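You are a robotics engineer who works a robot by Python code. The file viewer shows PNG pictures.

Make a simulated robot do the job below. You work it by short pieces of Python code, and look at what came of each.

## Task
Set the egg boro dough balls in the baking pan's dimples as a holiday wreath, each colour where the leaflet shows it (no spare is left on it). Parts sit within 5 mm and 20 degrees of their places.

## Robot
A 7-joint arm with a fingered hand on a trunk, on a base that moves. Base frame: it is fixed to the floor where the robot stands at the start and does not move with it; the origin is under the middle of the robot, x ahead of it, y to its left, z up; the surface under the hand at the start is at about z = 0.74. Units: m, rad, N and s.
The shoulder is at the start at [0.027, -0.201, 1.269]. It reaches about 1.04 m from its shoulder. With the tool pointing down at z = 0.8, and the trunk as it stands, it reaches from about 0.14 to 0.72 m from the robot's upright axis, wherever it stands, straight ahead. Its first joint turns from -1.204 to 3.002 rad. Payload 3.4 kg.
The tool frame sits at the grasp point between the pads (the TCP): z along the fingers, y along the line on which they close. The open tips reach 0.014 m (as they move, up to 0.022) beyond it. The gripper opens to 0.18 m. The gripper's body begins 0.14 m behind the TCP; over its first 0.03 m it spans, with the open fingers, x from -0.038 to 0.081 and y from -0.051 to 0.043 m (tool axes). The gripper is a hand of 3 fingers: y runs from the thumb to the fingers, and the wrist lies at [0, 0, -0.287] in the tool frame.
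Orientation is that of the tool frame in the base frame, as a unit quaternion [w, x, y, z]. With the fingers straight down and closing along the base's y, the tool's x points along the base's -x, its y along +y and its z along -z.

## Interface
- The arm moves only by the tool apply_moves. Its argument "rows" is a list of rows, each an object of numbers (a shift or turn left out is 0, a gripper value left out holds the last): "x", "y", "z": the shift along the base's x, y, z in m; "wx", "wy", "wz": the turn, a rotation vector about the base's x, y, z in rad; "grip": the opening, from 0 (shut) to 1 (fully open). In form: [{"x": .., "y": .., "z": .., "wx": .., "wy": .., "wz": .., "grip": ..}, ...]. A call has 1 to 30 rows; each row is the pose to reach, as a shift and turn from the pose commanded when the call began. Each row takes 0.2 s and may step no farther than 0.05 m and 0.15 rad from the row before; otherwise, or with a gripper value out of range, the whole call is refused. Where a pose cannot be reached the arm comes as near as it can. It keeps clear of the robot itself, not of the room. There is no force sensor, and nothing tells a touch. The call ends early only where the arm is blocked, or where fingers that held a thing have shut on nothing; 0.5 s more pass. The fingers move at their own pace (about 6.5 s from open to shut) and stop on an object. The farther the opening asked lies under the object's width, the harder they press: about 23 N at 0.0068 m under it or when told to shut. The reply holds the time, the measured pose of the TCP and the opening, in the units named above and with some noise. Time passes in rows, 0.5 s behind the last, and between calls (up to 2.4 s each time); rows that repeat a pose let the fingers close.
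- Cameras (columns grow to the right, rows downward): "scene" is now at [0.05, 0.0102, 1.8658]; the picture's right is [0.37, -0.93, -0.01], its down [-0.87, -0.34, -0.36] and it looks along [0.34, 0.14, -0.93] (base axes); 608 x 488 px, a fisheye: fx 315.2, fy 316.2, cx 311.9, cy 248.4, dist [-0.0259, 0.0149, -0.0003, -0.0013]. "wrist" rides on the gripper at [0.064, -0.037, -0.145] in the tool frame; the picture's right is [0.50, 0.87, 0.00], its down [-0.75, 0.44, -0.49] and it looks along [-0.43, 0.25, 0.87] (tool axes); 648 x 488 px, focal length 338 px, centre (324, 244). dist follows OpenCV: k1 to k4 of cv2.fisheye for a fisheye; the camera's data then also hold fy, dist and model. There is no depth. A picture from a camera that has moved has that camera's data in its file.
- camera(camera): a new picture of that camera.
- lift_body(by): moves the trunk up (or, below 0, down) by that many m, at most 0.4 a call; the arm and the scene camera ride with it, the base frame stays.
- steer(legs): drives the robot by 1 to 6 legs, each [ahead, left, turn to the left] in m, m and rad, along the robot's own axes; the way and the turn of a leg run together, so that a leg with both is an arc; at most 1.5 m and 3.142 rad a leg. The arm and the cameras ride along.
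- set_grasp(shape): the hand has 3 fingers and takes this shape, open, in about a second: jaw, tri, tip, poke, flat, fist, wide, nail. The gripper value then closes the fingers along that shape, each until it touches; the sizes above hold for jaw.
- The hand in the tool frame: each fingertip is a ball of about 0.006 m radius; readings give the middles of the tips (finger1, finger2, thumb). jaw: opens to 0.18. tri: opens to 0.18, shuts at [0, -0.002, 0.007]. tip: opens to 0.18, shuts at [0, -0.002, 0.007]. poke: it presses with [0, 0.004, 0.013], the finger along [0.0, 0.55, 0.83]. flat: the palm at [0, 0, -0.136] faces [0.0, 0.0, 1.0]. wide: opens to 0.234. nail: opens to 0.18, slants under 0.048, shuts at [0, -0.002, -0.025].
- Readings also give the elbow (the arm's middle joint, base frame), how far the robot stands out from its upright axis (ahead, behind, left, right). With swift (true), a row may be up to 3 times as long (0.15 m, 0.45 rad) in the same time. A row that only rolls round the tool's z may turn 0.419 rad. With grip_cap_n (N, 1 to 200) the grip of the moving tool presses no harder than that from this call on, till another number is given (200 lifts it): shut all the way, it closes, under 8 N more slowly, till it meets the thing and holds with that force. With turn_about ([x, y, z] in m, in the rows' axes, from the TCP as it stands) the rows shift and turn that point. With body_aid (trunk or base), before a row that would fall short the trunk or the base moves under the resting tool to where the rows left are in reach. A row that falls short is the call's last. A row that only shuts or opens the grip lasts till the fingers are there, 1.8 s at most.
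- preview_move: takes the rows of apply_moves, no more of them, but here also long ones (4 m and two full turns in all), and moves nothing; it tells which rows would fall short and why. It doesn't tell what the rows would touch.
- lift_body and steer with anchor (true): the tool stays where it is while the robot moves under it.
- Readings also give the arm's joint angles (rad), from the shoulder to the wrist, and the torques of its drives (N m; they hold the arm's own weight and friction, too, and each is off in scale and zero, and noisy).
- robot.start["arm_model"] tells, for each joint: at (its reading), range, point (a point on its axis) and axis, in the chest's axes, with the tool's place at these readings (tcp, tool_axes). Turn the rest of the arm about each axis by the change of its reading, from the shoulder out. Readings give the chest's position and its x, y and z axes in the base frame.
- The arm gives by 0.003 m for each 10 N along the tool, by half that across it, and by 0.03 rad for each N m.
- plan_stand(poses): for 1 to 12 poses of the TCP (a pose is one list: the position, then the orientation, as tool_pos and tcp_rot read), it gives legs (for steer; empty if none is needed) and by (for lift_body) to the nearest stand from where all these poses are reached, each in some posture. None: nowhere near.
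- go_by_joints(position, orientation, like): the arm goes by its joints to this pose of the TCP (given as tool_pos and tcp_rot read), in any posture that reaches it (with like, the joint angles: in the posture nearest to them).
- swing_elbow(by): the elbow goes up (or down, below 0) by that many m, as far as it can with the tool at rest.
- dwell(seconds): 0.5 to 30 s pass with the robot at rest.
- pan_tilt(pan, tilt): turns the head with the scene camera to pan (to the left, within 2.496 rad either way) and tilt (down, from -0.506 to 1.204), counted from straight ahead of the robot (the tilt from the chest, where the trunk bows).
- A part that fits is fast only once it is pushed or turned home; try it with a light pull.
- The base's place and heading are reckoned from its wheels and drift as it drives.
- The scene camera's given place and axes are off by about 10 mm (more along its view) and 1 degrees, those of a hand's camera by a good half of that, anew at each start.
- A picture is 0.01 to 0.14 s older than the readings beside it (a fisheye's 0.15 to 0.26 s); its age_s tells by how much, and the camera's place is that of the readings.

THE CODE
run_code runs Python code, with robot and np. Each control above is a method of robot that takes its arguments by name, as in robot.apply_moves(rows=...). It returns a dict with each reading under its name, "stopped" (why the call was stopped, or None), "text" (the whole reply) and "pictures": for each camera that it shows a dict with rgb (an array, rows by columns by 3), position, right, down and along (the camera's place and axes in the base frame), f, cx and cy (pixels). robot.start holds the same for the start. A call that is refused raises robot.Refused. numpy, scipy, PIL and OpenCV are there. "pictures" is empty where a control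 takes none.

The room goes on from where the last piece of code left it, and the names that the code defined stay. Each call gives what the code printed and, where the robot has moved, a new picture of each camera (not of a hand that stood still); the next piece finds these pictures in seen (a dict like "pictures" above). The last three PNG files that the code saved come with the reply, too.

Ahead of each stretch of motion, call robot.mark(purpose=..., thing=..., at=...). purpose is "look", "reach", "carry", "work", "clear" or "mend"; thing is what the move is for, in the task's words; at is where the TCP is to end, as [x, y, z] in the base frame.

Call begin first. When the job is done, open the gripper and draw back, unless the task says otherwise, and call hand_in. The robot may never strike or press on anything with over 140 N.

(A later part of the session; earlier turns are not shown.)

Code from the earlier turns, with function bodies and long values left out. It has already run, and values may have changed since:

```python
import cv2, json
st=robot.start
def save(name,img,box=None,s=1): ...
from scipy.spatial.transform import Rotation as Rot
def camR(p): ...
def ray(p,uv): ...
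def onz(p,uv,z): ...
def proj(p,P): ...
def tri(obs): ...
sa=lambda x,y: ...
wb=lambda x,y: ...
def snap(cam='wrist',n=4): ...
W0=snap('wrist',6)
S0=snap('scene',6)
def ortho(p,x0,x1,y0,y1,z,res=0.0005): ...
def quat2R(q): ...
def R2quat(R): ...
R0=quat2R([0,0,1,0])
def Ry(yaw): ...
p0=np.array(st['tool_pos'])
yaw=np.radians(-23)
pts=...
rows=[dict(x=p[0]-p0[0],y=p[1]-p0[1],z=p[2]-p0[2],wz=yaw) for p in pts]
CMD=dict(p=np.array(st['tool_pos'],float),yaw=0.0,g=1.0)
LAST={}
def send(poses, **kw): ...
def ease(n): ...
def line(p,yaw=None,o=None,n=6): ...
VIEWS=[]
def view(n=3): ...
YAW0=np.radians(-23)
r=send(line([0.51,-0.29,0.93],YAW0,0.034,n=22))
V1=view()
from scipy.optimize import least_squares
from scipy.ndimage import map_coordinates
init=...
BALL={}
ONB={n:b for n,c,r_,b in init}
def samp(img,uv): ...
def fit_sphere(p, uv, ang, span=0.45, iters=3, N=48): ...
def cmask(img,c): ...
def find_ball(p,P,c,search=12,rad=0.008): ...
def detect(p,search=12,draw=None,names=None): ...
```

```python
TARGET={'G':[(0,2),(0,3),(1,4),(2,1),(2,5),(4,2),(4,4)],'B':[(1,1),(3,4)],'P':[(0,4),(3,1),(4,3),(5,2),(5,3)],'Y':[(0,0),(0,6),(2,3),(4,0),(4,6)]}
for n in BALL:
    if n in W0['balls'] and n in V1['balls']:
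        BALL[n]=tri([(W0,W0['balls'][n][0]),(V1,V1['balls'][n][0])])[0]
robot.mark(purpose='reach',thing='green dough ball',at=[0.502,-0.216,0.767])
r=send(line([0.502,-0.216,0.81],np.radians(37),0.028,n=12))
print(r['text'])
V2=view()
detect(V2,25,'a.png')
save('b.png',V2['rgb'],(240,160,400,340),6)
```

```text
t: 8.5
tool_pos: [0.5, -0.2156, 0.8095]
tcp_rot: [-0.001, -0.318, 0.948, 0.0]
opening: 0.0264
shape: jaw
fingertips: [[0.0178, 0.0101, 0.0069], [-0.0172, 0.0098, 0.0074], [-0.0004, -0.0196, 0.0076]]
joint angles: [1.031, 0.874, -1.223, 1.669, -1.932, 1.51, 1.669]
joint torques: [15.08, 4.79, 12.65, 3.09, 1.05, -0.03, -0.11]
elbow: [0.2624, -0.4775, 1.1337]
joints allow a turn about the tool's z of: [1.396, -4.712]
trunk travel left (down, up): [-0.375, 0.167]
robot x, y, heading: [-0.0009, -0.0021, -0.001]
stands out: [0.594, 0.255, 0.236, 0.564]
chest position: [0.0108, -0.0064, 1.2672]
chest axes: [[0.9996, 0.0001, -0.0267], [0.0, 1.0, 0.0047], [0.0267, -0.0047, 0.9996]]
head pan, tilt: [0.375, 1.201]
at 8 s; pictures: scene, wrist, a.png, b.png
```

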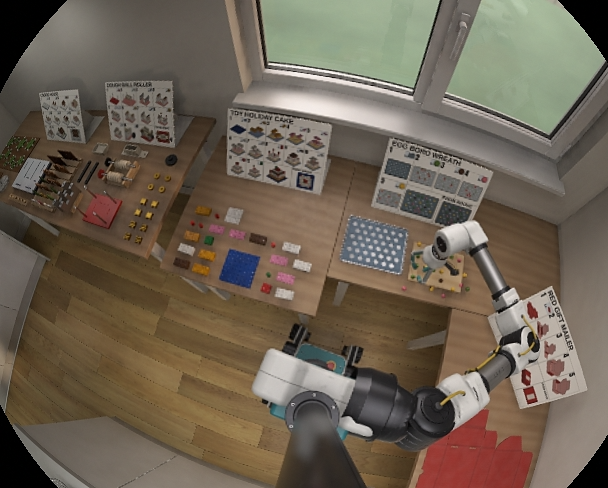

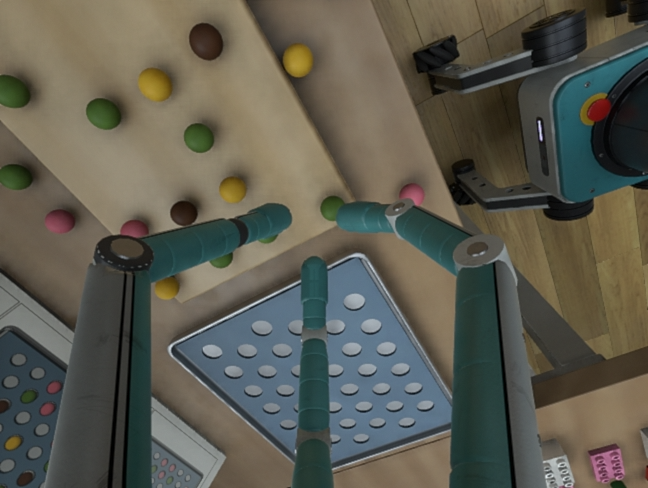

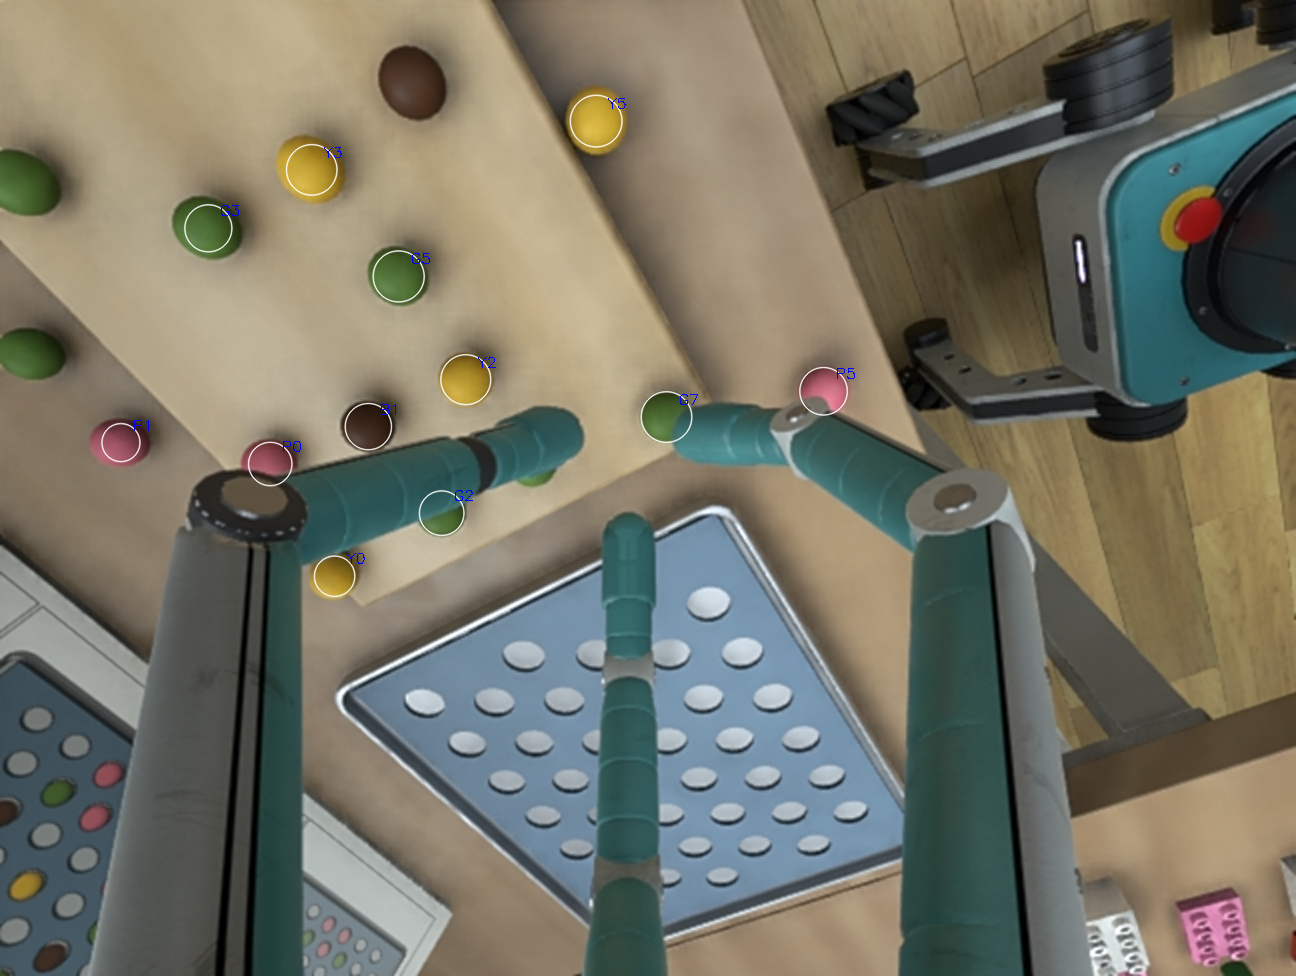

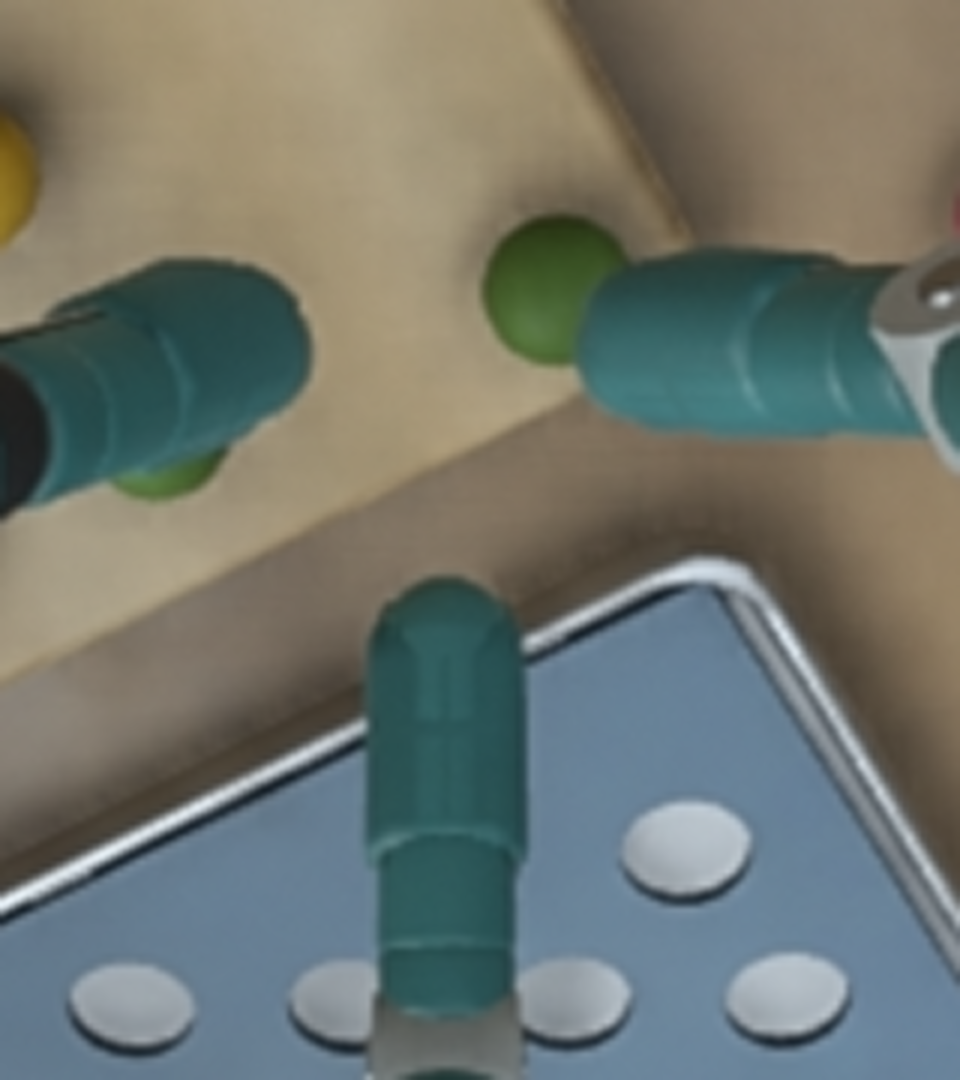

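```python
GRID=[(i,j) for i in range(6) for j in range(7 if i%2==0 else 6)]
PAN=np.array([0.575,-0.045,0.744,np.radians(7.2),0.031,0.031*0.866])  # x,y,z(mid dimple),angle,pitch,row pitch
def dimple(k,pan=None):
    pan=PAN if pan is None else pan
    i,j=k; u=(2.5-i)*pan[5]; v=((3 if i%2==0 else 2.5)-j)*pan[4]
    c,s=np.cos(pan[3]),np.sin(pan[3])
    return np.array([pan[0]+c*u-s*v,pan[1]+s*u+c*v,pan[2]])
def blobs(p):
    img=p['rgb'].astype(np.float32)
    h=cv2.cvtColor(np.clip(img,0,255).astype(np.uint8),cv2.COLOR_RGB2HSV).astype(int)
    blue=((h[...,0]>98)&(h[...,0]<115)&(h[...,1]>55)).astype(np.uint8)
    n,lab,stt,cen=cv2.connectedComponentsWithStats(1-blue,connectivity=4)
    out=[]
    for i in range(1,n):
        a=stt[i,4]
        if not 20<a<1800: continue
        m=(lab==i).astype(np.uint8)
        if np.percentile(h[...,1][m>0],85)>62 or np.median(h[...,1][m>0])>45: continue
        ring=(cv2.dilate(m,np.ones((9,9)))-cv2.dilate(m,np.ones((5,5))))>0
        if blue[ring].mean()<0.9: continue
        bg=np.median(img[...,0][ring]); fg=np.percentile(img[...,0][m>0],40)
        if fg-bg<15: continue
        w=np.clip((img[...,0]-bg)/(fg-bg)*1.4-0.2,0,1)*cv2.dilate(m,np.ones((3,3)))
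        yy,xx=np.nonzero(w);ww=w[yy,xx]
        out.append((np.array([(xx*ww).sum(),(yy*ww).sum()])/ww.sum(),ww.sum()))
    return out
HE=np.zeros(7)
def corr(p,he=None,dv=None):
    he=HE if he is None else he
    R=camR(p);U,_,Vt=np.linalg.svd(R);R=U@Vt
    pos=p['position']+R@he[:3];R=R@Rot.from_rotvec(he[3:6]).as_matrix()
    if dv is None: dv=p.get('dv')
    if dv is not None:
        pos=pos+dv[:3];R=Rot.from_rotvec(dv[3:]).as_matrix()@R
    q=dict(p);q.update(position=pos,right=R[:,0],down=R[:,1],along=R[:,2],f=p['f']*(1+he[6]),cx=p['cx']-.5,cy=p['cy']-.5);return q
def match_dimples(p,tol=0.012):
    q=corr(p);out={}
    G=np.array([dimple(k) for k in GRID])
    for uv,a in blobs(p):
        X=onz(q,uv,PAN[2])[0];d=np.linalg.norm(G-X,axis=1)
        if d.min()<tol: out[GRID[d.argmin()]]=(uv,a)
    p['dimples']=out;return out
for v in VIEWS: print(len(match_dimples(v)))
# nominal camera in tool frame
for v in VIEWS:
    Rt=quat2R(v['read']['tcp_rot']).as_matrix();print(Rt.T@(v['position']-v['read']['tool_pos']),(Rt.T@camR(v)).T.ravel())
print(V2['read']['tcp_rot'],V2['read']['tool_pos'])
CT=np.mean([quat2R(v['read']['tcp_rot']).as_matrix().T@(v['position']-v['read']['tool_pos']) for v in VIEWS],0)
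CR=Rot.from_matrix([quat2R(v['read']['tcp_rot']).as_matrix().T@camR(v) for v in VIEWS]).mean().as_matrix()
TCAM=dict(position=CT,right=CR[:,0],down=CR[:,1],along=CR[:,2],f=V2['f'],cx=324.,cy=244.)
def bundle(views,tips=(),verbose=True):
    names=list(BALL)
    x0=np.r_[HE,PAN,0.748,0.760,np.concatenate([BALL[n][:2] for n in names]),np.zeros(6*len(views))]
    def unpack(x):
        B={n:np.r_[x[15+2*i:17+2*i],x[13+ONB[n]]] for i,n in enumerate(names)}
        return x[:7],x[7:13],B,x[15+2*len(names):].reshape(-1,6)
    def res(x):
        he,pan,B,dv=unpack(x);R=[]
        for v,d in zip(views,dv):
            q=corr(v,he,d)
            ns=[n for n in v['balls'] if n in B]
            if ns: R.append(((proj(q,[B[n] for n in ns])-[v['balls'][n][0] for n in ns])*np.array([1/0.2 if v['balls'][n][2]>0.9 else 1/0.6 for n in ns])[:,None]).ravel())
            ks=list(v['dimples'])
            if ks: R.append((proj(q,[dimple(k,pan) for k in ks])-[v['dimples'][k][0] for k in ks]).ravel()/0.25)
            R.append(d[:3]/0.0004);R.append(d[3:]/0.0012)
        for P,uv in tips: R.append((proj(corr(TCAM,he),P)[0]-uv)/1.3)
        R.append(he[:3]/0.005);R.append(he[3:6]/0.012);R.append([he[6]/0.005])
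        R.append((x[15:15+2*len(names)]-x0[15:15+2*len(names)])/0.05)
        return np.concatenate(R)
    s=least_squares(res,x0,loss='soft_l1',x_scale=0.001)
    C=np.linalg.pinv(s.jac.T@s.jac);sd=np.sqrt(np.diag(C))
    he,pan,B,dv=unpack(s.x)
    if verbose: print('rms',np.sqrt(np.mean(s.fun**2)),'\nhe',he,sd[:7],'\npan',pan,sd[7:13],'\nz',s.x[13:15],sd[13:15],'\n',dv)
    return he,pan,B,dv
he,pan,B,dv=bundle(VIEWS)
print(B['G7'])
ims=[]
for v in VIEWS:
    row=[]
    for T in v['read']['fingertips']:
        q=corr(TCAM,he);uv=proj(q,T)[0];x0,y0=int(uv[0])-24,int(uv[1])-24
        im=cv2.resize(np.clip(v['rgb'][y0:y0+48,x0:x0+48]*1.4,0,255).astype(np.uint8),None,fx=7,fy=7,interpolation=cv2.INTER_CUBIC)
        d=np.array(T)-q['position'];L=np.linalg.norm(d);d/=L;a=np.cross(d,[0,1,0]);a/=np.linalg.norm(a);b=np.cross(d,a)
        for t in np.arange(0,6.28,0.2):
            u=(proj(q,np.array(T)+0.006*(a*np.cos(t)+b*np.sin(t)))[0]-[x0,y0]+.5)*7-.5
            cv2.circle(im,(int(round(u[0])),int(round(u[1]))),1,(255,0,0),-1)
        row.append(im)
    ims.append(np.hstack(row))
save('a.png',np.vstack(ims))
```

```text
9
29
10
[ 0.0643 -0.0378 -0.1451] [ 0.4988  0.8667 -0.0015 -0.7546  0.4335 -0.4927 -0.4264  0.2469  0.8702]
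[ 0.0627 -0.0367 -0.145 ] [ 0.5018  0.865   0.0003 -0.753   0.4372 -0.4918 -0.4256  0.2464  0.8707]
[ 0.0642 -0.0367 -0.1452] [ 0.4996  0.8663 -0.0018 -0.7542  0.4339 -0.4931 -0.4263  0.2477  0.8701]
[-0.001, -0.318, 0.948, 0.0] [0.5, -0.2156, 0.8095]
rms 0.34033816841213904 
he [ 0.0025 -0.0111 -0.0031  0.0081  0.0089  0.0068  0.0014] [0.0009 0.0038 0.0063 0.0018 0.002  0.0026 0.0037] 
pan [ 0.5652 -0.0349  0.732   0.1229  0.031   0.027 ] [0.0011 0.0016 0.0073 0.0028 0.0001 0.0001] 
z [0.7349 0.747 ] [0.0073 0.0073] 
 [[-0.     -0.     -0.0001 -0.0009  0.0008  0.0017]
 [ 0.      0.0001  0.0001  0.0006 -0.0004 -0.0001]
 [ 0.     -0.      0.      0.0003 -0.0002 -0.0014]]
[ 0.4905 -0.2091  0.747 ]
at 8 s; pictures: a.png
```

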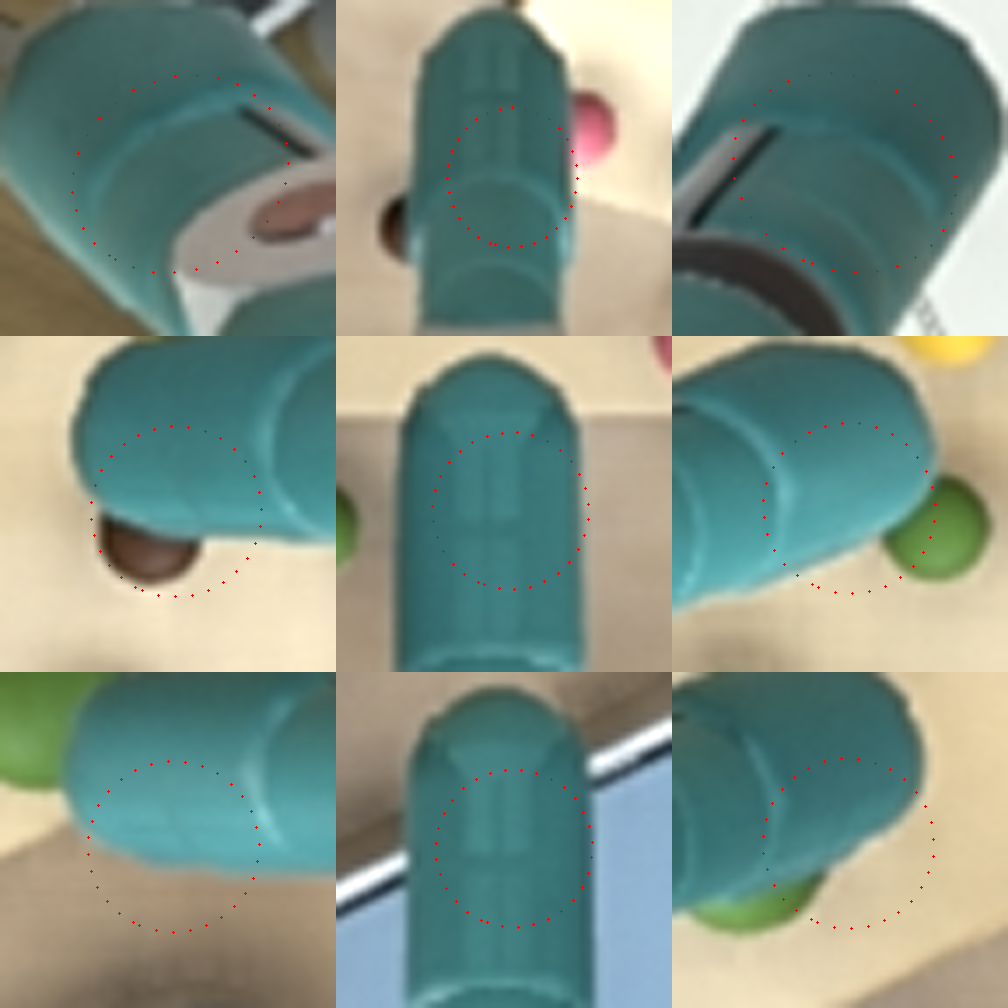

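```python
tc=[[(105,100),(156,78),(223,105)],[(160,96),(154,97),(177,104)],[(152,96),(163,94),(166,93)]]
TIPS=[]
for v,row in zip(VIEWS,tc):
    for T,c in zip(v['read']['fingertips'],row):
        uv=proj(corr(TCAM,he),T)[0];x0,y0=int(uv[0])-24,int(uv[1])-24
        TIPS.append((np.array(T),np.array([x0+(c[0]+.5)/7-.5,y0+(c[1]+.5)/7-.5])))
for T,uv in TIPS: print(T,uv,proj(corr(TCAM,np.zeros(7)),T)[0]-uv)
s=least_squares(lambda h:np.r_[np.concatenate([(proj(corr(TCAM,np.r_[h,0]),T)[0]-uv)/1.3 for T,uv in TIPS]),h[:3]/0.005,h[3:]/0.012],np.zeros(6),x_scale=0.001)
print('tips only',s.x,np.sqrt(np.diag(np.linalg.inv(s.jac.T@s.jac))),s.fun)
HE,PAN,B,dv=bundle(VIEWS,TIPS);BALL.update(B)
for v,d in zip(VIEWS,dv): v['dv']=d; print(len(match_dimples(v,0.005)))
HE,PAN,B,dv=bundle(VIEWS,TIPS);BALL.update(B)
for v,d in zip(VIEWS,dv): v['dv']=d
for T,uv in TIPS: print(proj(corr(TCAM),T)[0]-uv)
print(BALL['G7'])
for v in VIEWS:
    q=corr(v)
    print({n:np.round(proj(q,BALL[n])[0]-b[0],1).tolist() for n,b in v['balls'].items()})
    print('diam',np.median([2*b[1]*np.linalg.norm(BALL[n]-q['position']) for n,b in v['balls'].items()]))
    print('dim rms',np.std([proj(q,dimple(k))[0]-b[0] for k,b in v['dimples'].items()],0))
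```

```text
[0.0825 0.0473 0.0068] [490.5714 140.8571] [ 24.8211 -19.2294]
[-0.0829  0.0487  0.0076] [315.8571 361.7143] [ 8.9105 -4.8045]
[ 0.0001 -0.0952  0.007 ] [132.4286 143.5714] [ -0.6767 -21.7226]
[0.0198 0.0115 0.008 ] [353.4286 214.2857] [ 11.2221 -14.4304]
[-0.0191  0.0118  0.0067] [314.5714 272.4286] [ 10.3645 -12.0956]
[ 0.0006 -0.0234  0.0086] [274.8571 214.4286] [  7.6835 -16.6023]
[0.0178 0.0101 0.0069] [348.2857 217.2857] [ 11.9052 -14.5711]
[-0.0172  0.0098  0.0074] [313.8571 267.    ] [  9.6044 -11.6075]
[-0.0004 -0.0196  0.0076] [279.2857 218.8571] [  9.115  -14.9367]
tips only [ 0.0042 -0.0051 -0.0094  0.0076  0.0057  0.0051] [0.0017 0.0013 0.0007 0.0071 0.0089 0.0043] [ 0.439   1.1676  0.922   0.7549 -0.6639  0.1665 -1.0476  0.2109  0.7208 -0.9524 -0.3238 -1.1048 -0.3394  0.0189  0.1526 -0.3619  0.5684 -0.1262
  0.8458 -1.0126 -1.881   0.6352  0.472   0.4244]
rms 0.40110067348057826 
he [ 0.0034 -0.0049 -0.0099  0.0091  0.0099  0.0054 -0.001 ] [0.0005 0.0004 0.0009 0.0018 0.002  0.0024 0.0036] 
pan [ 0.5654 -0.0327  0.741   0.1243  0.0311  0.0271] [0.0011 0.0014 0.0013 0.0027 0.0002 0.0001] 
z [0.7442 0.7562] [0.001 0.001] 
 [[ 0.0001 -0.0001 -0.0001 -0.0014  0.0006  0.0012]
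 [-0.0005  0.0003  0.      0.0011  0.0003 -0.    ]
 [ 0.0004 -0.0002  0.0001  0.0004 -0.0007 -0.0018]]
9
29
25
rms 0.3922934291792919 
he [ 0.0033 -0.005  -0.0101  0.0087  0.0106  0.0055 -0.0004] [0.0004 0.0004 0.0009 0.0015 0.0018 0.0023 0.0028] 
pan [ 0.5652 -0.0327  0.7412  0.1246  0.0311  0.0271] [0.0011 0.0013 0.0012 0.0026 0.0001 0.0001] 
z [0.7442 0.7563] [0.001 0.001] 
 [[ 0.0001 -0.0001 -0.0002 -0.0016  0.0006  0.0012]
 [-0.0007  0.0003  0.0001  0.0009  0.0004 -0.    ]
 [ 0.0004 -0.0002  0.0001  0.0005 -0.0006 -0.0017]]
[-0.2714  2.3772]
[1.0305 0.8866]
[-0.0599  0.6742]
[-1.3055  0.5973]
[ 1.0254 -1.1233]
[-0.0586 -1.1129]
[-0.3577  0.3345]
[ 0.2965 -0.339 ]
[1.0807 0.1391]
[ 0.4907 -0.2074  0.7563]
{'Y0': [0.0, -0.1], 'P0': [-0.0, -0.1], 'P1': [0.0, -0.1], 'G0': [0.1, -0.0], 'G1': [0.0, 0.0], 'P2': [-0.6, 0.1], 'G2': [0.0, 0.0], 'B1': [-0.0, -0.0], 'G3': [-0.0, 0.0], 'Y1': [-0.0, 0.0], 'G4': [0.0, -0.0], 'Y2': [0.0, 0.1], 'G5': [-0.0, -0.0], 'Y3': [0.1, 0.1], 'P3': [-0.0, 0.1], 'G6': [-0.0, 0.0], 'B2': [-0.0, -0.0], 'Y4': [0.0, -0.1], 'G7': [-0.1, 0.0], 'Y5': [-0.1, 0.0], 'P4': [-0.1, 0.1], 'P5': [0.0, 0.0]}
diam 0.01617305971938894
dim rms [0.0765 0.0621]
{'Y0': [0.0, 0.1], 'P0': [0.0, 0.0], 'G0': [-0.0, 0.1], 'B0': [-0.0, 0.0], 'G1': [-0.0, 0.0], 'P2': [0.3, -0.3], 'G2': [0.2, 0.1], 'G3': [0.1, 0.1], 'Y1': [0.1, -0.3], 'G4': [-0.0, 0.0], 'Y2': [-0.1, -0.1], 'G5': [0.0, -0.0], 'Y3': [0.0, 0.1], 'P3': [-0.0, -0.1], 'G6': [0.0, -0.0], 'B2': [0.0, 0.0], 'Y4': [-0.0, 0.4], 'G7': [0.1, -0.0], 'Y5': [-0.1, -0.9], 'P4': [0.2, -0.6], 'P5': [-0.6, -0.4]}
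diam 0.016576432436339907
dim rms [0.0687 0.0759]
{'Y0': [0.1, -0.2], 'P0': [-0.1, -0.1], 'P1': [-0.0, 0.0], 'G2': [-0.0, -0.2], 'B1': [-0.0, 0.1], 'G3': [0.0, -0.0], 'Y2': [0.1, -0.2], 'G5': [-0.0, 0.0], 'Y3': [0.0, -0.1], 'G7': [-0.1, -0.0], 'Y5': [0.0, 0.3], 'P5': [-0.0, 0.4]}
diam 0.016679931601378813
dim rms [0.0919 0.0447]
at 8 s; pictures: none, as the robot has not moved
```

```python
RB=0.00825
def toolpose(v):
    q=corr(v);t=corr(TCAM);Rt=camR(q)@camR(t).T
    return q['position']-Rt@t['position'],Rt
def locate(v,skip=(),draw=None):
    v['dv']=np.zeros(6);q=corr(v)
    out={}
    for n,P in BALL.items():
        if n in skip: continue
        f=find_ball(q,P,n[0],8,RB)
        if f is not None and f[2]>0.55: out[n]=f
    v['balls']=out;match_dimples(v,0.005)
    ns=[n for n in out if out[n][2]>0.85];ks=list(v['dimples'])
    P=[BALL[n] for n in ns]+[dimple(k) for k in ks];U=[out[n][0] for n in ns]+[v['dimples'][k][0] for k in ks]
    if len(P)>=3:
        s=least_squares(lambda d:np.r_[(proj(corr(v,None,d),P)-U).ravel()/0.3,d[:3]/0.001,d[3:]/0.002],np.zeros(6),loss='soft_l1',x_scale=0.001)
        v['dv']=s.x;v['fit']=(len(ns),len(ks),round(float(np.sqrt(np.mean(s.fun[:-6]**2))*0.3),2))
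    else: v['fit']=None
    return toolpose(v)
for v in VIEWS: print(toolpose(v)[0],toolpose(v)[0]-v['cmd'][0])
OFF=toolpose(V2)[0]-V2['cmd'][0]
goal=BALL['G7']+[0,0,0.0075]-OFF
robot.mark(purpose='reach',thing='green dough ball',at=(BALL['G7']+[0,0,0.0075]).tolist())
n=7;poses=[]
for i,s in enumerate(ease(n)):
    sx=ease(3)[min(i,2)]
    p=CMD['p']+(goal-CMD['p'])*[sx,sx,s];poses.append((p,CMD['yaw'],None))
r=send(poses);print(r['tool_pos'],r['fingertips'],r['joint torques'])
v=view();T,Rt=locate(v);print(T,T-CMD['p'],v['dv'],v['fit'])
print('ball in tool',Rt.T@(BALL['G7']-T))
b=v['balls']['G7'];t=corr(TCAM);print('by size',t['position']+ray(t,b[0])[0]*RB/np.sin(b[1]),b)
save('b.png',v['rgb']*1.3,(240,160,400,320),6)
```

```text
[ 0.3218 -0.5709  0.9857] [-0.0006 -0.0009 -0.0002]
[ 0.5082 -0.2898  0.93  ] [-0.0018  0.0002  0.    ]
[ 0.5    -0.2157  0.8098] [-0.002   0.0003 -0.0002]
[0.4901, -0.2067, 0.7663] [[0.0178, 0.0101, 0.0069], [-0.0167, 0.0099, 0.0076], [-0.0004, -0.0196, 0.0076]] [13.71, 5.21, 11.63, 3.21, 0.77, -0.33, -0.04]
[ 0.4912 -0.2076  0.7663] [-0.0015  0.0001  0.0022] [ 0.0002 -0.001  -0.0002  0.0013  0.0014  0.0003] (6, 25, 0.11)
ball in tool [0.0003 0.0004 0.0099]
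by size [ 0.0012 -0.      0.0079] (array([314.9632, 233.0686]), np.float64(0.04606025017248692), np.float64(1.0))
at 10 s; pictures: scene, wrist, b.png
```

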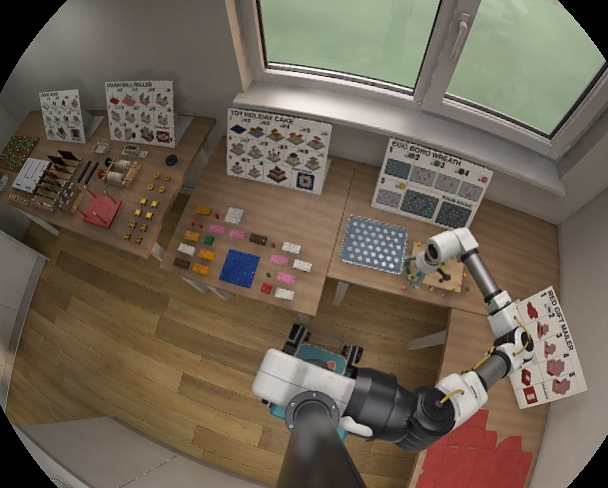

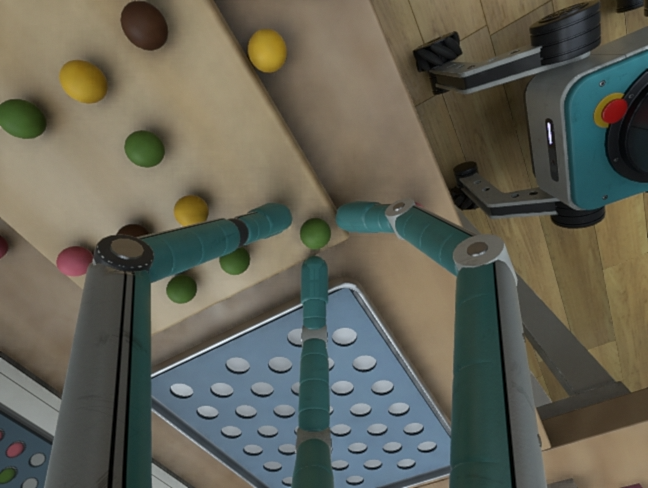

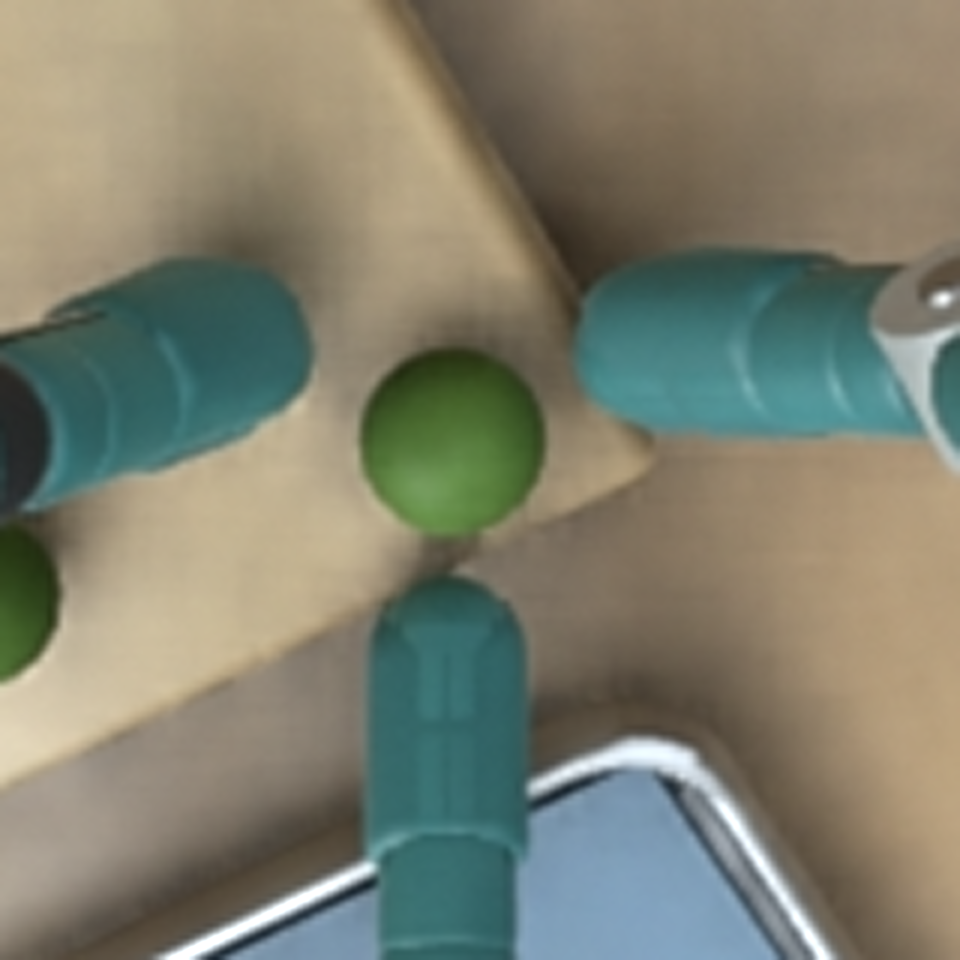

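```python
v0=VIEWS[-1]
v=view();T,Rt=locate(v);print(v0['position'],seen['wrist']['position'],v['position']);print(T,T-CMD['p'],v['dv'],v['fit'])
print('ball in tool',Rt.T@(BALL['G7']-T))
b=v['balls']['G7'];t=corr(TCAM);print('by size',t['position']+ray(t,b[0])[0]*RB/np.sin(b[1]),b)
print(LAST['pictures'].keys(), LAST['pictures']['wrist']['position'] if LAST['pictures'] else None)
q=corr(v)
print({n:round(2000*np.sin(b[1])*np.linalg.norm(BALL[n]-q['position']),2) for n,b in v['balls'].items()})
```

```text
[ 0.4626 -0.2747  0.9115] [ 0.4626 -0.2747  0.9115] [ 0.4626 -0.2747  0.9115]
[ 0.4912 -0.2076  0.7663] [-0.0015  0.0001  0.0022] [ 0.0002 -0.001  -0.0002  0.0013  0.0014  0.0002] (6, 25, 0.11)
ball in tool [0.0003 0.0004 0.0099]
by size [0.0012 0.     0.0079] (array([314.9632, 233.0741]), np.float64(0.04605294881355652), np.float64(1.0))
dict_keys([]) None
{'P0': np.float64(16.58), 'G2': np.float64(16.63), 'G3': np.float64(16.69), 'G4': np.float64(16.6), 'Y2': np.float64(16.7), 'G5': np.float64(16.7), 'Y3': np.float64(16.73), 'B2': np.float64(16.67), 'G7': np.float64(16.7), 'Y5': np.float64(16.63)}
at 10 s; pictures: none, as the robot has not moved
```

```python
RB=0.00835
def inhand(v,c):
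    t=corr(TCAM);t['rgb']=v['rgb']
    b=find_ball(t,np.array([0,0,0.0075]),c,12,RB)
    if b is None: return None
    return t['position']+ray(t,b[0])[0]*RB/np.sin(b[1]),b
p=CMD['p']+[0,0,-0.001]
r=send([(p,CMD['yaw'],None),(p,CMD['yaw'],0.0)],grip_cap_n=4);print(r['text'])
v=view();T,Rt=locate(v,skip=['G7']);print(T,T-CMD['p'],v['dv'],v['fit']);print(inhand(v,'G'))
save('b.png',v['rgb']*1.3,(240,160,400,320),6)
```

```text
t: 11.5
tool_pos: [0.4913, -0.2073, 0.766]
tcp_rot: [-0.001, -0.316, 0.949, 0.001]
opening: 0.0127
shape: jaw
fingertips: [[0.0127, 0.0077, 0.0069], [-0.0101, 0.0054, 0.007], [-0.0007, -0.0112, 0.0067]]
joint angles: [0.97, 0.848, -1.248, 1.639, -1.986, 1.44, 1.679]
joint torques: [13.09, 4.64, 9.61, 2.11, 0.6, -0.35, 0.02]
elbow: [0.2573, -0.4703, 1.1152]
joints allow a turn about the tool's z of: [1.396, -4.712]
trunk travel left (down, up): [-0.375, 0.167]
robot x, y, heading: [-0.0009, -0.0021, -0.001]
stands out: [0.587, 0.255, 0.236, 0.555]
chest position: [0.0088, -0.006, 1.2696]
chest axes: [[0.9997, 0.0001, -0.0259], [0.0, 1.0, 0.0043], [0.0259, -0.0043, 0.9997]]
head pan, tilt: [0.375, 1.201]
[ 0.491  -0.2074  0.7657] [-0.0017  0.0003  0.0026] [ 0.0004 -0.0008 -0.0007 -0.0007  0.0002  0.0004] (6, 25, 0.11)
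(array([0.0008, 0.0029, 0.009 ]), (array([319.4189, 235.1025]), np.float64(0.046172418586901784), np.float64(0.625)))
at 12 s; pictures: scene, wrist, b.png
```

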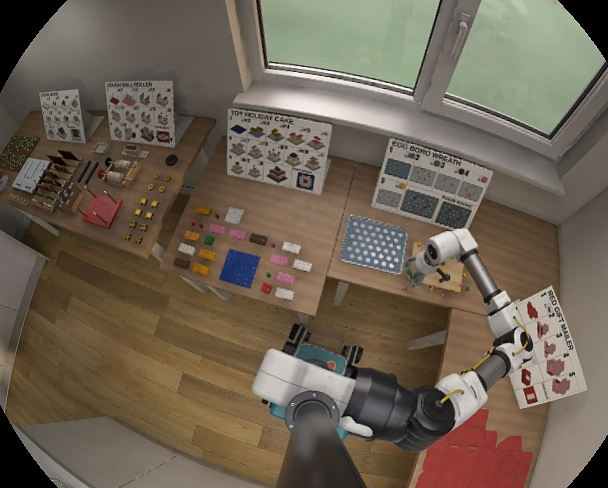

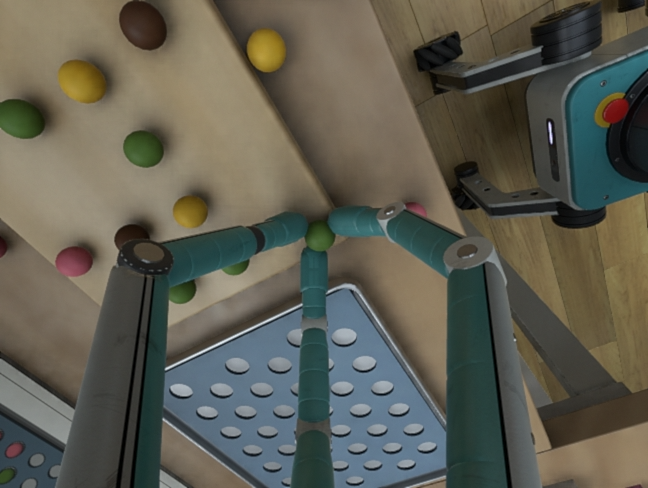

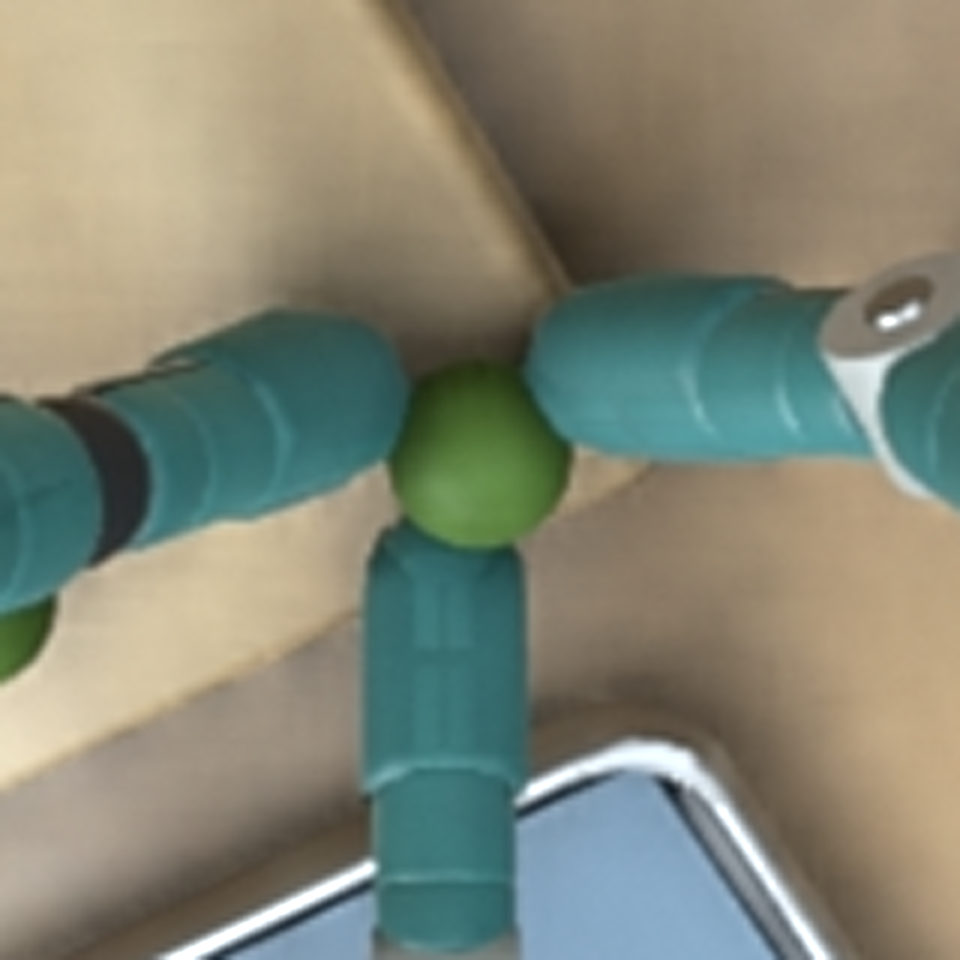

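```python
def bundle(views,tips=(),verbose=True,zb=0.7605):
    names=list(BALL)
    x0=np.r_[HE,PAN,0.748,0.760,np.concatenate([BALL[n][:2] for n in names]),np.zeros(6*len(views))]
    def unpack(x):
        B={n:np.r_[x[15+2*i:17+2*i],x[13+ONB[n]]] for i,n in enumerate(names)}
        return x[:7],x[7:13],B,x[15+2*len(names):].reshape(-1,6)
    rob=lambda r: np.sign(r)*np.sqrt(2*(np.sqrt(1+r*r)-1))
    def res(x):
        he,pan,B,dv=unpack(x);R=[]
        for v,d in zip(views,dv):
            q=corr(v,he,d)
            ns=[n for n in v['balls'] if n in B]
            if ns: R.append(rob(((proj(q,[B[n] for n in ns])-[v['balls'][n][0] for n in ns])*np.array([1/0.2 if v['balls'][n][2]>0.9 else 1/0.6 for n in ns])[:,None]).ravel()))
            ks=list(v['dimples'])
            if ks: R.append(rob((proj(q,[dimple(k,pan) for k in ks])-[v['dimples'][k][0] for k in ks]).ravel()/0.25))
            R.append(d[:3]/0.0004);R.append(d[3:]/0.0012)
        for i,(P,uv) in enumerate(tips): R.append((proj(corr(TCAM,he),P)[0]-uv)/(5 if i in (0,2) else 1.5))
        R.append(he[:3]/[0.006,0.006,0.012]);R.append(he[3:6]/0.012);R.append([he[6]/0.01]);R.append([(x[14]-zb)/0.0003])
        R.append((x[15:15+2*len(names)]-x0[15:15+2*len(names)])/0.05)
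        return np.concatenate(R)
    s=least_squares(res,x0,x_scale=0.001)
    C=np.linalg.pinv(s.jac.T@s.jac);sd=np.sqrt(np.diag(C))
    he,pan,B,dv=unpack(s.x)
    if verbose: print('rms',np.sqrt(np.mean(s.fun**2)),'\nhe',he,sd[:7],'\npan',pan,sd[7:13],'\nz',s.x[13:15],sd[13:15],'\n',dv)
    return he,pan,B,dv
CAL=[VIEWS[i] for i in (0,1,2,3,5)]
HE,PAN,B,dv=bundle(CAL,TIPS);BALL.update(B)
for v,d in zip(CAL,dv): v['dv']=d
for T,uv in TIPS: print(proj(corr(TCAM),T)[0]-uv)
for v in CAL: print(toolpose(v)[0],toolpose(v)[0]-v['cmd'][0],toolpose(v)[0]-v['read']['tool_pos'])
q=corr(VIEWS[3]);print({n:round(2000*np.sin(b[1])*np.linalg.norm(BALL[n]-q['position']),2) for n,b in VIEWS[3]['balls'].items()})
print(inhand(VIEWS[3],'G'),inhand(VIEWS[5],'G'))
for n in BALL: print(n,BALL[n])
save('a.png',ortho(corr(V1),0.42,0.72,-0.48,0.12,0.752)*1.2)
```

```text
rms 0.3564440460808185 
he [ 0.0033 -0.0051 -0.0142  0.0075  0.0105  0.0061  0.0024] [0.0003 0.0003 0.0006 0.001  0.0012 0.0018 0.0023] 
pan [ 0.5639 -0.0349  0.7457  0.1238  0.0309  0.0269] [0.0006 0.0009 0.0005 0.0021 0.0001 0.0001] 
z [0.7482 0.7604] [0.0004 0.0003] 
 [[ 0.0002  0.0001 -0.0001 -0.001   0.0003  0.0012]
 [-0.0003 -0.0001  0.0003 -0.      0.0002 -0.0003]
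 [ 0.0002  0.0003  0.0002  0.0008 -0.0007 -0.0013]
 [-0.0002 -0.0002  0.0002  0.0012  0.0008  0.    ]
 [ 0.0001 -0.0001 -0.0003 -0.0008 -0.0001  0.0001]]
[-4.2759  4.4866]
[ 1.0939 -1.1103]
[4.0709 3.0309]
[-2.0622  1.0793]
[ 1.046 -1.739]
[ 0.7499 -0.5471]
[-1.0301  0.7665]
[ 0.341  -0.8676]
[1.7784 0.5841]
[ 0.3219 -0.5707  0.9858] [-0.0005 -0.0007 -0.0001] [-0.0005 -0.0007 -0.0001]
[ 0.5085 -0.2904  0.9302] [-0.0015 -0.0004  0.0002] [ 0.0006 -0.0003  0.    ]
[ 0.4998 -0.2151  0.81  ] [-0.0022  0.0009 -0.    ] [-0.0002  0.0005  0.0005]
[ 0.491  -0.2069  0.7667] [-0.0017  0.0008  0.0026] [ 0.0009 -0.0002  0.0004]
[ 0.4909 -0.2067  0.7661] [-0.0019  0.001   0.003 ] [-0.0004  0.0006  0.0001]
{'P0': np.float64(16.57), 'G2': np.float64(16.62), 'G3': np.float64(16.69), 'G4': np.float64(16.53), 'Y2': np.float64(16.72), 'G5': np.float64(16.69), 'Y3': np.float64(16.71), 'B2': np.float64(16.65), 'G7': np.float64(16.71), 'Y5': np.float64(16.65)}
(array([ 0.0018, -0.0003,  0.0068]), (array([314.9658, 233.0523]), np.float64(0.0459107044826996), np.float64(0.9791666666666666))) (array([0.0023, 0.0021, 0.0058]), (array([319.4182, 235.1054]), np.float64(0.04605122361042081), np.float64(0.625)))
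Y0 [ 0.6262 -0.1985  0.7604]
P0 [ 0.6184 -0.2456  0.7604]
P1 [ 0.6694 -0.27    0.7482]
G0 [ 0.6724 -0.306   0.7482]
B0 [ 0.6866 -0.3888  0.7482]
G1 [ 0.6254 -0.3423  0.7604]
P2 [ 0.6236 -0.3774  0.7604]
G2 [ 0.5759 -0.2061  0.7604]
B1 [ 0.5805 -0.244   0.7604]
G3 [ 0.5865 -0.3131  0.7604]
Y1 [ 0.5774 -0.4189  0.7482]
G4 [ 0.5374 -0.2112  0.7604]
Y2 [ 0.543  -0.2454  0.7604]
G5 [ 0.5448 -0.2808  0.7604]
Y3 [ 0.5507 -0.3141  0.7604]
P3 [ 0.5268 -0.4092  0.7604]
G6 [ 0.5268 -0.4446  0.7482]
B2 [ 0.5145 -0.3204  0.7604]
Y4 [ 0.4984 -0.3775  0.7604]
G7 [ 0.4897 -0.2084  0.7604]
Y5 [ 0.4752 -0.2945  0.7482]
P4 [ 0.4652 -0.3496  0.7482]
P5 [ 0.4386 -0.1906  0.7482]
at 12 s; pictures: a.png
```

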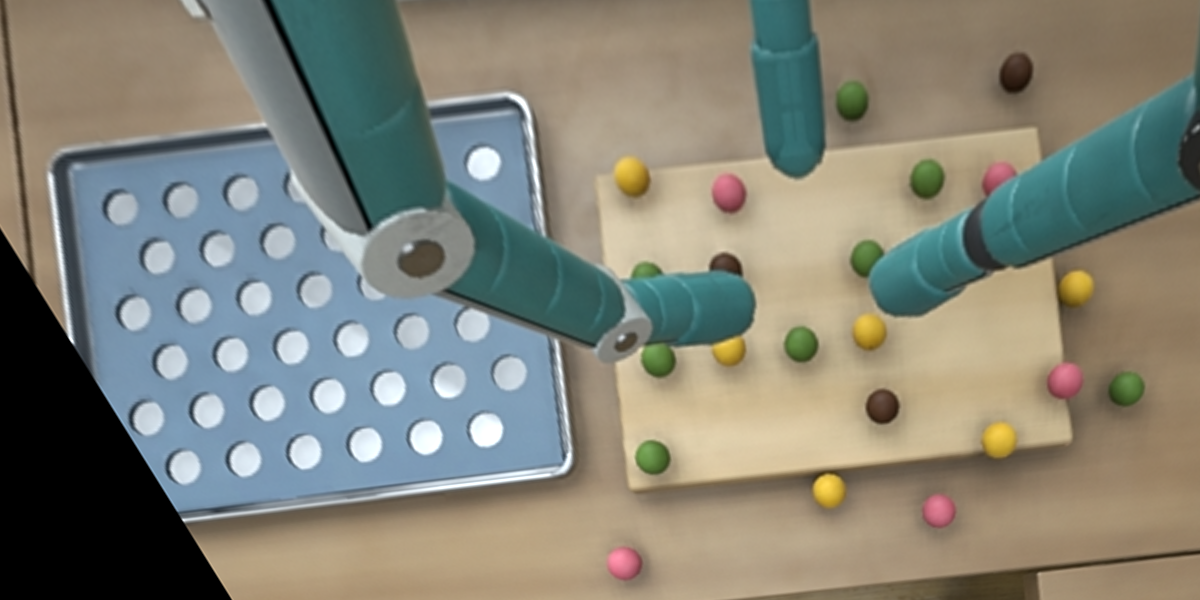

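```python
OFF=np.array([-0.002,0.0008,0.0])
def arc(goal,yaw,o=None,zt=0.81,o_from=3,nd=5):
    p0=CMD['p'];goal=np.array(goal,float)
    L=np.linalg.norm((goal-p0)[:2]);dy=yaw-CMD['yaw']
    m=int(max(6,np.ceil(L/0.022),np.ceil(abs(dy)*np.pi/2/0.145)))
    n=m+nd;eu,em,ed=ease(4),ease(m),ease(nd);out=[]
    for i in range(n):
        s=0 if i<2 else em[min(i-2,m-1)]
        z=p0[2]+(zt-p0[2])*eu[min(i,3)]+(0 if i<m else (goal[2]-zt)*ed[i-m])
        out.append((np.r_[p0[:2]+(goal-p0)[:2]*s,z],CMD['yaw']+dy*s,o if i>=o_from else None))
    return out
k=(4,2);D=dimple(k);print(D)
YP=np.radians(37)
bt=np.array([0.0023,0.0021,0.0058])
G=D-Ry(YP).apply(bt);G[2]=0.762
robot.mark(purpose='carry',thing='green dough ball',at=G.tolist())
r=send(arc(G+[0,0,0.010]-OFF,YP));print(r['text'])
v=view();T,Rt=locate(v,skip=['G7']);print(T,T-CMD['p'],v['dv'],v['fit']);ih=inhand(v,'G');print(ih)
print('ball-dimple',T+Rt@ih[0]-D)
save('b.png',v['rgb']*1.2,(220,130,420,320),6)
```

```text
[ 0.52   -0.0092  0.7457]
t: 15.0
tool_pos: [0.523, -0.0079, 0.7728]
tcp_rot: [0.002, -0.316, 0.949, 0.002]
opening: 0.0116
shape: jaw
fingertips: [[0.0129, 0.0088, 0.0084], [-0.0097, 0.0062, 0.007], [0.0003, -0.0107, 0.0071]]
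joint angles: [1.059, 0.393, -1.3, 1.419, -2.066, 1.538, 1.892]
joint torques: [17.15, -0.05, 12.02, 4.35, 1.09, -0.13, 0.02]
elbow: [0.3478, -0.3189, 1.0885]
joints allow a turn about the tool's z of: [1.571, -4.887]
trunk travel left (down, up): [-0.375, 0.167]
robot x, y, heading: [-0.0009, -0.0021, -0.001]
stands out: [0.625, 0.255, 0.236, 0.403]
chest position: [0.011, -0.0036, 1.2692]
chest axes: [[0.9996, 0.0001, -0.027], [-0.0001, 1.0, 0.0028], [0.027, -0.0028, 0.9996]]
head pan, tilt: [0.375, 1.201]
[ 0.5216 -0.009   0.774 ] [-0.0035  0.0013  0.002 ] [ 0.0006  0.0002 -0.0001 -0.0016  0.0028  0.0002] (0, 26, 2.42)
(array([0.002 , 0.0026, 0.0057]), (array([319.9991, 236.0421]), np.float64(0.046002895976279025), np.float64(0.625)))
ball-dimple [-0.0016  0.0011  0.0226]
at 15 s; pictures: scene, wrist, b.png
```

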